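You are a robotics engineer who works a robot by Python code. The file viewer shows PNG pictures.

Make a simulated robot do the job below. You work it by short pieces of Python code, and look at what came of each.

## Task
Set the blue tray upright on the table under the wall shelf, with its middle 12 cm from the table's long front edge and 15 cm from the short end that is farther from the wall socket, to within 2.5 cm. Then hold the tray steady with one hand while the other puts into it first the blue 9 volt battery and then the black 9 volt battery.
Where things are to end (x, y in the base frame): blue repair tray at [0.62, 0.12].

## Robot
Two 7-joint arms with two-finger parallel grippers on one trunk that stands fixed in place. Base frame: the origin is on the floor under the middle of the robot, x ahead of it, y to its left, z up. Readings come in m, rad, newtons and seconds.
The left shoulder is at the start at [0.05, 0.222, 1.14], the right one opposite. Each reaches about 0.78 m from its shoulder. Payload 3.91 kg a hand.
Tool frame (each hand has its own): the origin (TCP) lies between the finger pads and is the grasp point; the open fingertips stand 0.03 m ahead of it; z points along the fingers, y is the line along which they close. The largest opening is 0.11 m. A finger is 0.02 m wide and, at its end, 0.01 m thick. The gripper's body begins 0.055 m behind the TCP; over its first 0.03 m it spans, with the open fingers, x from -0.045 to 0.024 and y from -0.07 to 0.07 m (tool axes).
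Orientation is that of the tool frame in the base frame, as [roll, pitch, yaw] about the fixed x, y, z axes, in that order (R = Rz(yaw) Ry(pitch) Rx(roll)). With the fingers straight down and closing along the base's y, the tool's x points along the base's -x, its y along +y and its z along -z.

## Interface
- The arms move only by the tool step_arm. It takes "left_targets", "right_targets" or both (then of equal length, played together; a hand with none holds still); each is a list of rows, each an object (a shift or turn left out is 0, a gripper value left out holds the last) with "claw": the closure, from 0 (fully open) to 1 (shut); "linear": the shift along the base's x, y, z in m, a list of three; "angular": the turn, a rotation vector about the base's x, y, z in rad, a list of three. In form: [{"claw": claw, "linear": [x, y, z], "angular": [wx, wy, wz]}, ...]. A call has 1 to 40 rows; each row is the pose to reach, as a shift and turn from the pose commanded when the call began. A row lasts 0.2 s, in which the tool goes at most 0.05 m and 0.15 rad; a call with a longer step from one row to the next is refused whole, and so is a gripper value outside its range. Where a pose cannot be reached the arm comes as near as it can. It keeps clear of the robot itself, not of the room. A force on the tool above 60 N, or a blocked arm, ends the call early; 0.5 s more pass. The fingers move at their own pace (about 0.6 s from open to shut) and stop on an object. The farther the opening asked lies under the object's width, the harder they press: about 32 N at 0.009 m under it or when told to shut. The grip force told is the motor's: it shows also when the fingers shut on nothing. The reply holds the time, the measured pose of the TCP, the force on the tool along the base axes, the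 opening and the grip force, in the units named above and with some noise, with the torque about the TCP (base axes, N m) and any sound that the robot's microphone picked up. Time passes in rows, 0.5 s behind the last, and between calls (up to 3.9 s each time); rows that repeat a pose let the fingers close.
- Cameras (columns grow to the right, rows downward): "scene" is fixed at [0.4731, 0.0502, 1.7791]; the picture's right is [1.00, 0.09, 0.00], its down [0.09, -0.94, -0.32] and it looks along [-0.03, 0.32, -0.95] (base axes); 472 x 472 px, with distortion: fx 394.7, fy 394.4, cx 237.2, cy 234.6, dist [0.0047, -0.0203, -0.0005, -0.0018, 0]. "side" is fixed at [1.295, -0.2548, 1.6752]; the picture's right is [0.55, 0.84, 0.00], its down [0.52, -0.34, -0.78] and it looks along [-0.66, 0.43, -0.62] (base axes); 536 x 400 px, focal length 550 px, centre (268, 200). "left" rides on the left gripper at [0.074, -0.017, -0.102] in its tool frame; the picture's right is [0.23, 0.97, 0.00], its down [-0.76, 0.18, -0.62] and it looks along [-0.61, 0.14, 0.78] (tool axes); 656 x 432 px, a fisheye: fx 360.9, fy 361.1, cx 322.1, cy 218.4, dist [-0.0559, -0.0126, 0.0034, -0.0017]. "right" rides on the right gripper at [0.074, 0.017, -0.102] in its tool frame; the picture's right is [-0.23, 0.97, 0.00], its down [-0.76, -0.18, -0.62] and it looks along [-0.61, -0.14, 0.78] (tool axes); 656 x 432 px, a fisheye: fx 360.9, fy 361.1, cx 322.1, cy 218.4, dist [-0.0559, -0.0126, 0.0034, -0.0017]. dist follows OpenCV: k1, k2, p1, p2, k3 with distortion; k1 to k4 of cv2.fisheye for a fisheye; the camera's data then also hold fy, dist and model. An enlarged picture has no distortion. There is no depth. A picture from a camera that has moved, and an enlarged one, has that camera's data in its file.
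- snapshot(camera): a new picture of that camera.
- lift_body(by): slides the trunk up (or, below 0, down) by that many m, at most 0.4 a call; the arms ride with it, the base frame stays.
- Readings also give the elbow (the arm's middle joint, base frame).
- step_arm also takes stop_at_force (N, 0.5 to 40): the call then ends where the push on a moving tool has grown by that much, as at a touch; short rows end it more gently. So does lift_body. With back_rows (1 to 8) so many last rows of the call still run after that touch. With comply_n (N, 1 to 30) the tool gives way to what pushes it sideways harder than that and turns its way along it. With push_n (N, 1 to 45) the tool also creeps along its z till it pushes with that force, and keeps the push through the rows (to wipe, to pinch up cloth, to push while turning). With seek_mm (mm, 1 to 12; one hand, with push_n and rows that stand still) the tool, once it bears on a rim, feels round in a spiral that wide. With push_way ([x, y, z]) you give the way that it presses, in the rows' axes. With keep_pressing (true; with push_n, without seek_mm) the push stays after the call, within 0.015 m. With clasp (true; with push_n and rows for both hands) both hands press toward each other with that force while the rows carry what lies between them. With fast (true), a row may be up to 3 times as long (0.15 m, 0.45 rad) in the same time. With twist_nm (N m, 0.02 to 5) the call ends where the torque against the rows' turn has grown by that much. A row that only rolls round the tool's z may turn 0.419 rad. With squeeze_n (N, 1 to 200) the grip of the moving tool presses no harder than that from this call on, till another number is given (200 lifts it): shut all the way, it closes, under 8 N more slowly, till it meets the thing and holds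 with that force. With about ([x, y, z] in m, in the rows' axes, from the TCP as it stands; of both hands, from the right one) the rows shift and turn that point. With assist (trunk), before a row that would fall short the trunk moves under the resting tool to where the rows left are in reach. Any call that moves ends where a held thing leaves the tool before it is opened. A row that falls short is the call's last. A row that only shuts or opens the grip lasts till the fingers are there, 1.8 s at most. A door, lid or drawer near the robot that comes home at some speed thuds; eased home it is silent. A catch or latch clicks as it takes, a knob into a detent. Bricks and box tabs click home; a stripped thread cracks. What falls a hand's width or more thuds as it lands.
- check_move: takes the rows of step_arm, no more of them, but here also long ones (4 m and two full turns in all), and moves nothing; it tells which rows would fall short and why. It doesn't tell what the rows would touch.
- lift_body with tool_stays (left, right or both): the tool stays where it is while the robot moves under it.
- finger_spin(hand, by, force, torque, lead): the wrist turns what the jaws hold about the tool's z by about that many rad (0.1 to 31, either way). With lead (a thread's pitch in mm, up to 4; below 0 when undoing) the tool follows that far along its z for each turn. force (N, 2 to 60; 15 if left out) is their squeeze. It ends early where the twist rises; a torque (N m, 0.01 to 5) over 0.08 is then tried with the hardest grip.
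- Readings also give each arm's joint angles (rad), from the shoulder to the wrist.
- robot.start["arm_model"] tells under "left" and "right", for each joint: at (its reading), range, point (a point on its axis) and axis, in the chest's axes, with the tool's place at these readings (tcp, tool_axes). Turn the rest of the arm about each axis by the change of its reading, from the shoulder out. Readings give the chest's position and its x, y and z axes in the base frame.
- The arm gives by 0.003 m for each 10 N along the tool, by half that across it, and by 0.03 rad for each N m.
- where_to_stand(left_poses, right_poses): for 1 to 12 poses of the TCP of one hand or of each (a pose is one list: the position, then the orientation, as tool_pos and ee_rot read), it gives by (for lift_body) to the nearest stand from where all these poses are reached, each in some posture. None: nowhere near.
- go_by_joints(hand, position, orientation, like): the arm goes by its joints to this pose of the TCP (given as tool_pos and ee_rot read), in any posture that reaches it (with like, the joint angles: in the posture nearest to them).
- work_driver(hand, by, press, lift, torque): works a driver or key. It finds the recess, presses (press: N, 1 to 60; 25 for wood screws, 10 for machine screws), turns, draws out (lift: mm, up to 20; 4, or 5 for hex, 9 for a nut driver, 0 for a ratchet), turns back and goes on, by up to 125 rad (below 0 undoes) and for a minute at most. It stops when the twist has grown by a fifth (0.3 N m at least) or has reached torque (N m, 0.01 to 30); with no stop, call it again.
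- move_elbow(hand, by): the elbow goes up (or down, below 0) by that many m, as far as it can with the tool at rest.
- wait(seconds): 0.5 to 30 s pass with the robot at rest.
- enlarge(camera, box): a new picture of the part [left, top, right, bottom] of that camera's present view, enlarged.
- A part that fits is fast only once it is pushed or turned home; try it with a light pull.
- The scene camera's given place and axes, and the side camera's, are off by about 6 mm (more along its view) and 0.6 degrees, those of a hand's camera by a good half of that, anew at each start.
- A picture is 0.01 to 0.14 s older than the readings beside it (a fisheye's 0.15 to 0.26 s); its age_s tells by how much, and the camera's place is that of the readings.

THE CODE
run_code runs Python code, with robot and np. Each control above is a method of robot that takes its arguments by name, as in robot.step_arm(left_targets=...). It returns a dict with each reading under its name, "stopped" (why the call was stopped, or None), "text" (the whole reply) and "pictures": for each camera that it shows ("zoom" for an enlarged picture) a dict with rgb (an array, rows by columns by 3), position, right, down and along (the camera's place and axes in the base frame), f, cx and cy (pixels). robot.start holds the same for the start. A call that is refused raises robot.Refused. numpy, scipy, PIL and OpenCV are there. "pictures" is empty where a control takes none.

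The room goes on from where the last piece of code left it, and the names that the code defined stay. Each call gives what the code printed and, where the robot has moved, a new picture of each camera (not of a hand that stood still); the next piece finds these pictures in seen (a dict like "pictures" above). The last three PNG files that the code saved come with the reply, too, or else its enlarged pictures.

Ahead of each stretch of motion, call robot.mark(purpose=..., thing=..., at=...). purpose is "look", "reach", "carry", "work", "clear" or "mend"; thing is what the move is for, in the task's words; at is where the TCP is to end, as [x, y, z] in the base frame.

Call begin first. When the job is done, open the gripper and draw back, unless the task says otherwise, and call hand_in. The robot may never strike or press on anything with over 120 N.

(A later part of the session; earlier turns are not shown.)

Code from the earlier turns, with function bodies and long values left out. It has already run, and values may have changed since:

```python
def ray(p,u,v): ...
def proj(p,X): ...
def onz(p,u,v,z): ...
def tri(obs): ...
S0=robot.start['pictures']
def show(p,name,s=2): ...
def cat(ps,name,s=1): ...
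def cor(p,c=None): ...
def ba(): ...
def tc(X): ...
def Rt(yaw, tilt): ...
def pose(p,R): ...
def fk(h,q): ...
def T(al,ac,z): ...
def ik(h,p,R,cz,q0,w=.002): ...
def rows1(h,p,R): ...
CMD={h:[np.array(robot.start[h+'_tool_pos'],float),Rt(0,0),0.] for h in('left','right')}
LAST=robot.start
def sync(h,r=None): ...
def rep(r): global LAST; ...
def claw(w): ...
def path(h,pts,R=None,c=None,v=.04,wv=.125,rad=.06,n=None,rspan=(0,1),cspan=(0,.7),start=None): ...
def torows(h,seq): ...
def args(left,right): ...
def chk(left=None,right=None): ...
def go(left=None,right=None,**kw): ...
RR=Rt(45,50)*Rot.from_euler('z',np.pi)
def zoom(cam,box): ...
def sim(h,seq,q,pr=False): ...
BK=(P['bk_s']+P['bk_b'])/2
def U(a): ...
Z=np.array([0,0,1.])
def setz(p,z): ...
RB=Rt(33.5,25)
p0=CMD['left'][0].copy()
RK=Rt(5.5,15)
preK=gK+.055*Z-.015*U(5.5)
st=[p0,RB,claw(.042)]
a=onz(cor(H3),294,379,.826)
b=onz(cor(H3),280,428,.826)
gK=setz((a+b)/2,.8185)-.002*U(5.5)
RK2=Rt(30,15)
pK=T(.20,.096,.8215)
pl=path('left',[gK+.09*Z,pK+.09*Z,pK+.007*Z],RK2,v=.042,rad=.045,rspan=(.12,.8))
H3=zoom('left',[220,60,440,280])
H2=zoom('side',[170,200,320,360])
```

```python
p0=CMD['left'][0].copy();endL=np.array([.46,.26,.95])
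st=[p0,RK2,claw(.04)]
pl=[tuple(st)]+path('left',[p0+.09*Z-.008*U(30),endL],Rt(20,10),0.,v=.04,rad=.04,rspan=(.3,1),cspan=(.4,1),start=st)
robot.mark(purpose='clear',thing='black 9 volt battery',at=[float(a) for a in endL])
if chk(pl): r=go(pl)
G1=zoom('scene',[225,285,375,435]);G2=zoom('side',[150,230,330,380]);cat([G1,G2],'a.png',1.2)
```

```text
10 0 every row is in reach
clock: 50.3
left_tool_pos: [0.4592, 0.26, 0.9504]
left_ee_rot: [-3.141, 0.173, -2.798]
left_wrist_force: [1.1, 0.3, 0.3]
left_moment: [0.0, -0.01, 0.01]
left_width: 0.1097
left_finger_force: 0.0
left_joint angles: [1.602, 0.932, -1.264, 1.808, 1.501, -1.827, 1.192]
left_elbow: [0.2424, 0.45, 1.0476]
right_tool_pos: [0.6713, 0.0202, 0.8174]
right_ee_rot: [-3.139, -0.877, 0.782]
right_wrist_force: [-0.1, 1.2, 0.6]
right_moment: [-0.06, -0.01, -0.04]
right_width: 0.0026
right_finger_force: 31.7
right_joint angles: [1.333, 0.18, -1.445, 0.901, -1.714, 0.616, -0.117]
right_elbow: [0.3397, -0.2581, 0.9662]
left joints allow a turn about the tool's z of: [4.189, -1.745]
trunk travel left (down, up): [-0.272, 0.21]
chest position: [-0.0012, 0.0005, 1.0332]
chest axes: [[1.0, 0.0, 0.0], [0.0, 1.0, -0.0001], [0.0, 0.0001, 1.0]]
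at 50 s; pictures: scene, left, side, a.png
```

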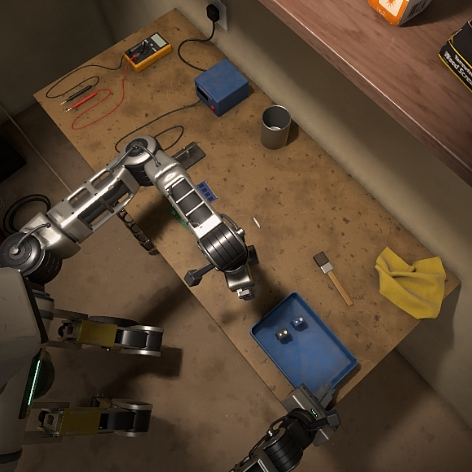

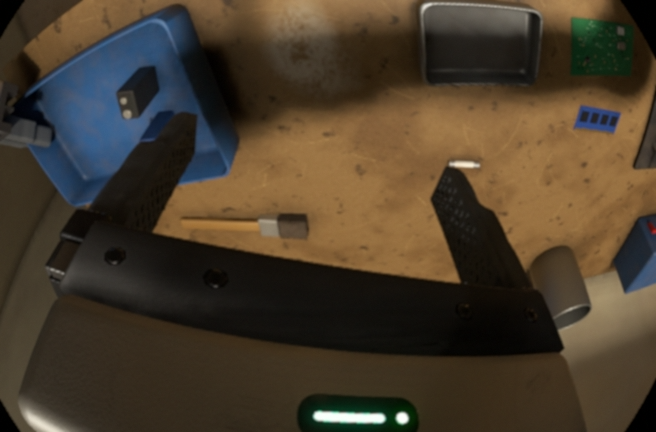

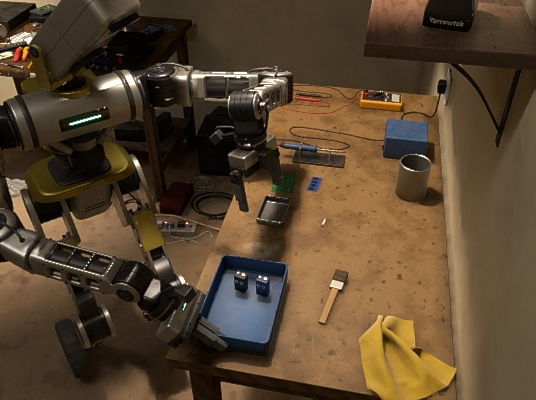

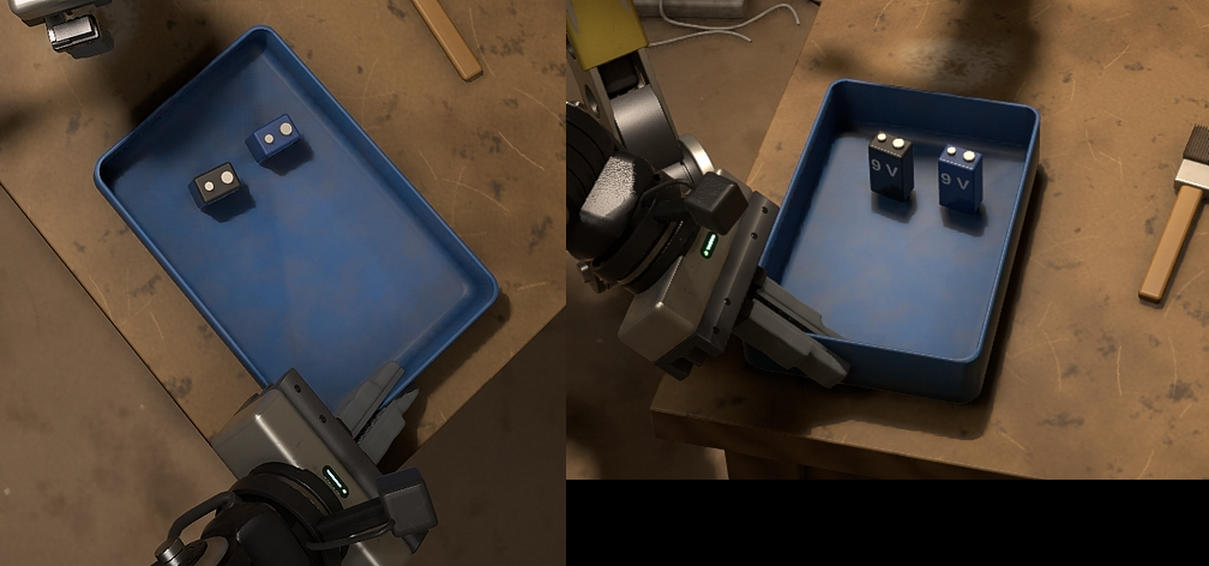

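```python
endR=T(.0395,-.025,.955)
st=[CMD['right'][0].copy(),RR,claw(.04)]
pr=[tuple(st)]+path('right',[endR],None,0.,v=.035,cspan=(.45,1),start=st)
robot.mark(purpose='clear',thing='blue tray',at=[float(a) for a in endR])
if chk(None,pr): r=go(None,pr)
G1=zoom('scene',[225,285,375,435]);G2=zoom('side',[150,230,330,380]);cat([G1,G2],'a.png',1.5)
cat([S0['side'],robot.snapshot(camera='side')['pictures']['side']],'b.png',1.6)
```

```text
0 9 every row is in reach
clock: 52.8
left_tool_pos: [0.4596, 0.2598, 0.9504]
left_ee_rot: [3.139, 0.173, -2.794]
left_wrist_force: [0.1, 0.0, 0.5]
left_moment: [0.0, 0.01, 0.0]
left_width: 0.1097
left_finger_force: 0.0
left_joint angles: [1.602, 0.929, -1.265, 1.805, 1.501, -1.829, 1.194]
left_elbow: [0.2452, 0.4452, 1.0462]
right_tool_pos: [0.5919, -0.0603, 0.9562]
right_ee_rot: [3.135, -0.877, 0.784]
right_wrist_force: [0.3, -0.2, 0.5]
right_moment: [0.0, -0.01, 0.02]
right_width: 0.11
right_finger_force: 0.0
right_joint angles: [1.545, 0.62, -1.393, 1.566, -1.758, 0.869, 0.208]
right_elbow: [0.3049, -0.3788, 1.0288]
right joints allow a turn about the tool's z of: [2.793, -3.142]
trunk travel left (down, up): [-0.272, 0.21]
chest position: [-0.0012, 0.0005, 1.0332]
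chest axes: [[1.0, 0.0, 0.0], [0.0, 1.0, 0.0], [0.0, 0.0, 1.0]]
at 53 s; pictures: scene, right, side, a.png, b.png
```

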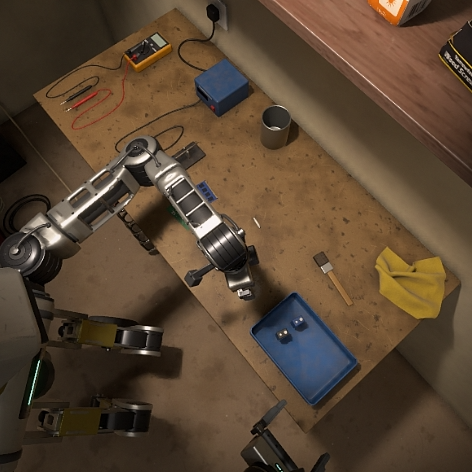

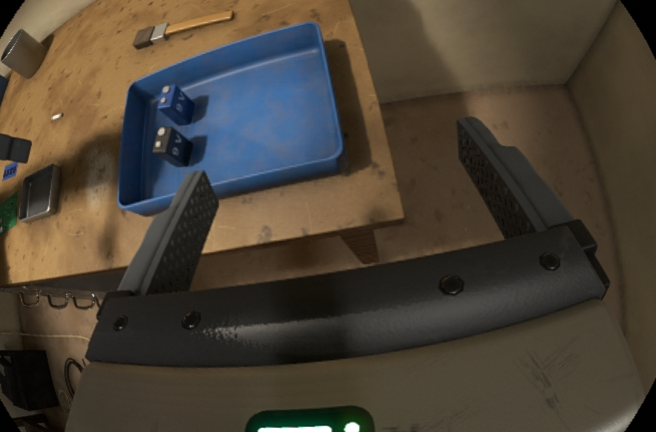

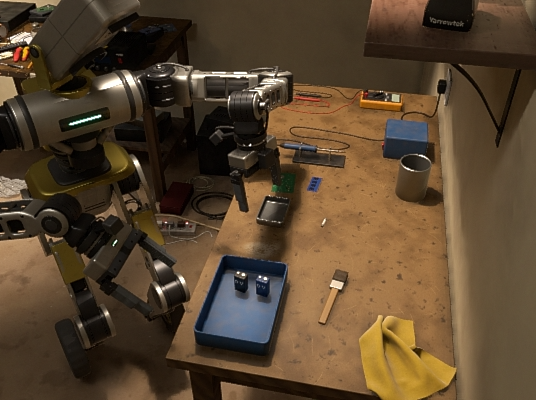

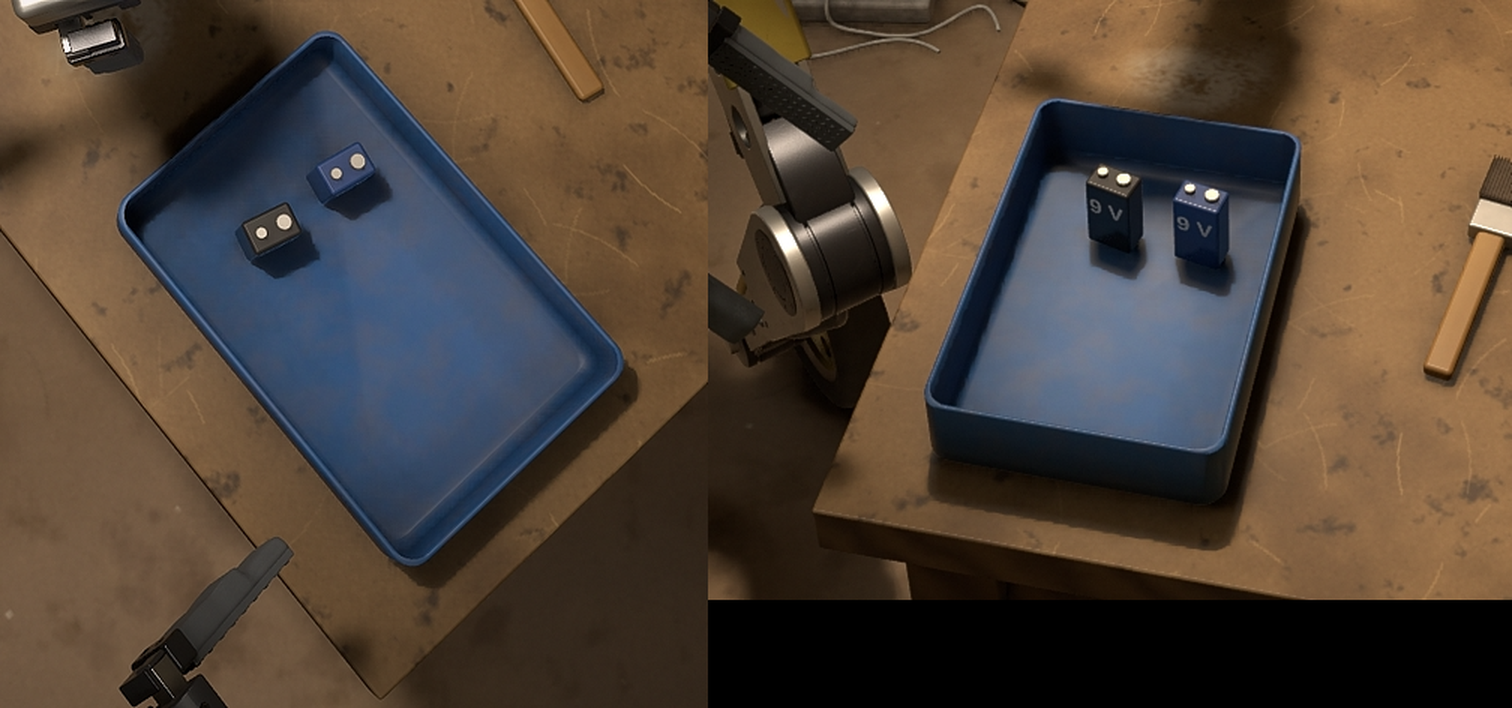

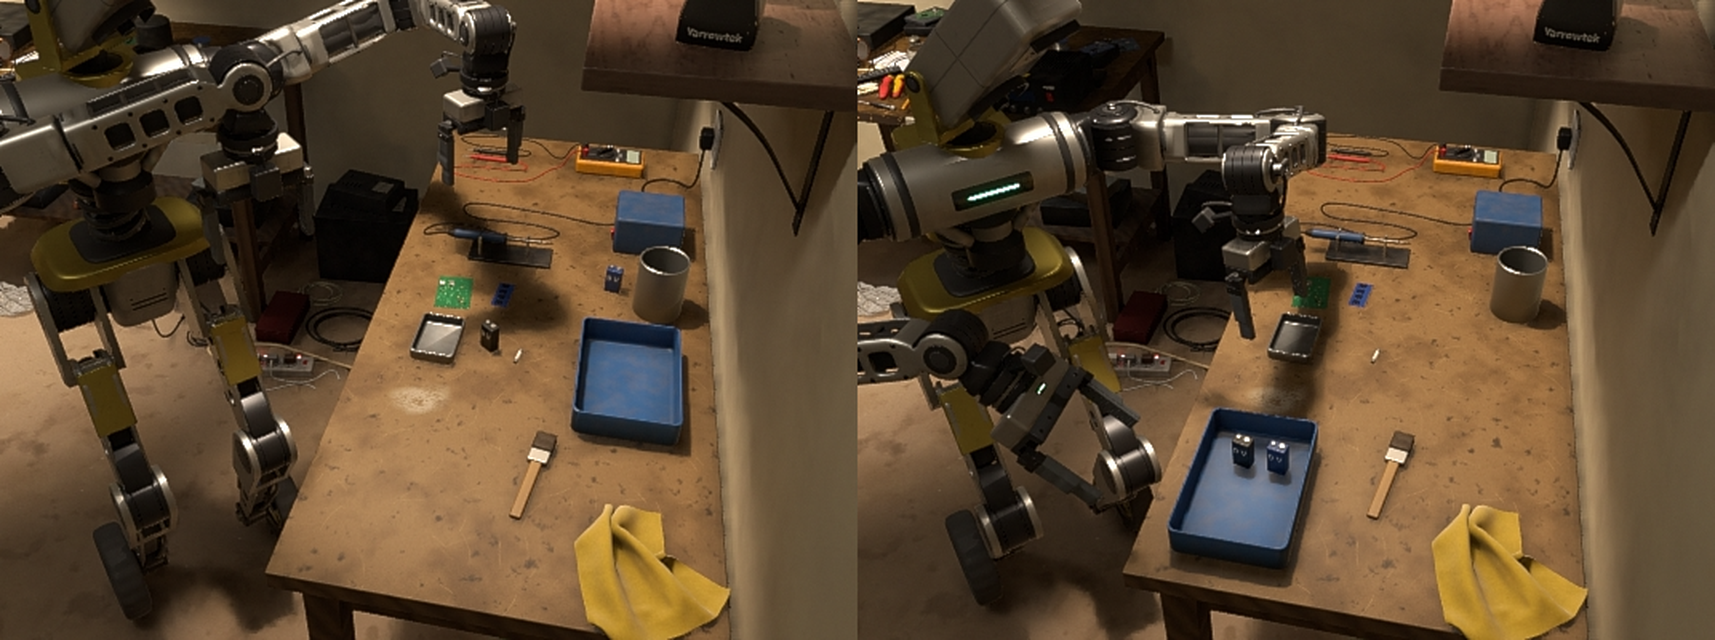

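```python
Q=[tri([(cor(G1),a[0]/1.5,a[1]/1.5),(cor(G2),b[0]/1.5-472,b[1]/1.5)])[0] for a,b in [((325,33),(1296,138)),((622,361),(1219,448)),((410,563),(930,398)),((120,217),(1043,102))]]
m=np.mean(Q,0);print(m,tc(m),[q[2] for q in Q])
```

```text
[0.6179 0.1206 0.8215] [0.1477 0.1203 0.8215] [np.float64(0.8203003262502923), np.float64(0.8217724783144988), np.float64(0.8219447849760905), np.float64(0.8221778309944718)]
at 53 s; pictures: none, as the robot has not moved
```

Request:
hand_in()

```text
Handed in.
```

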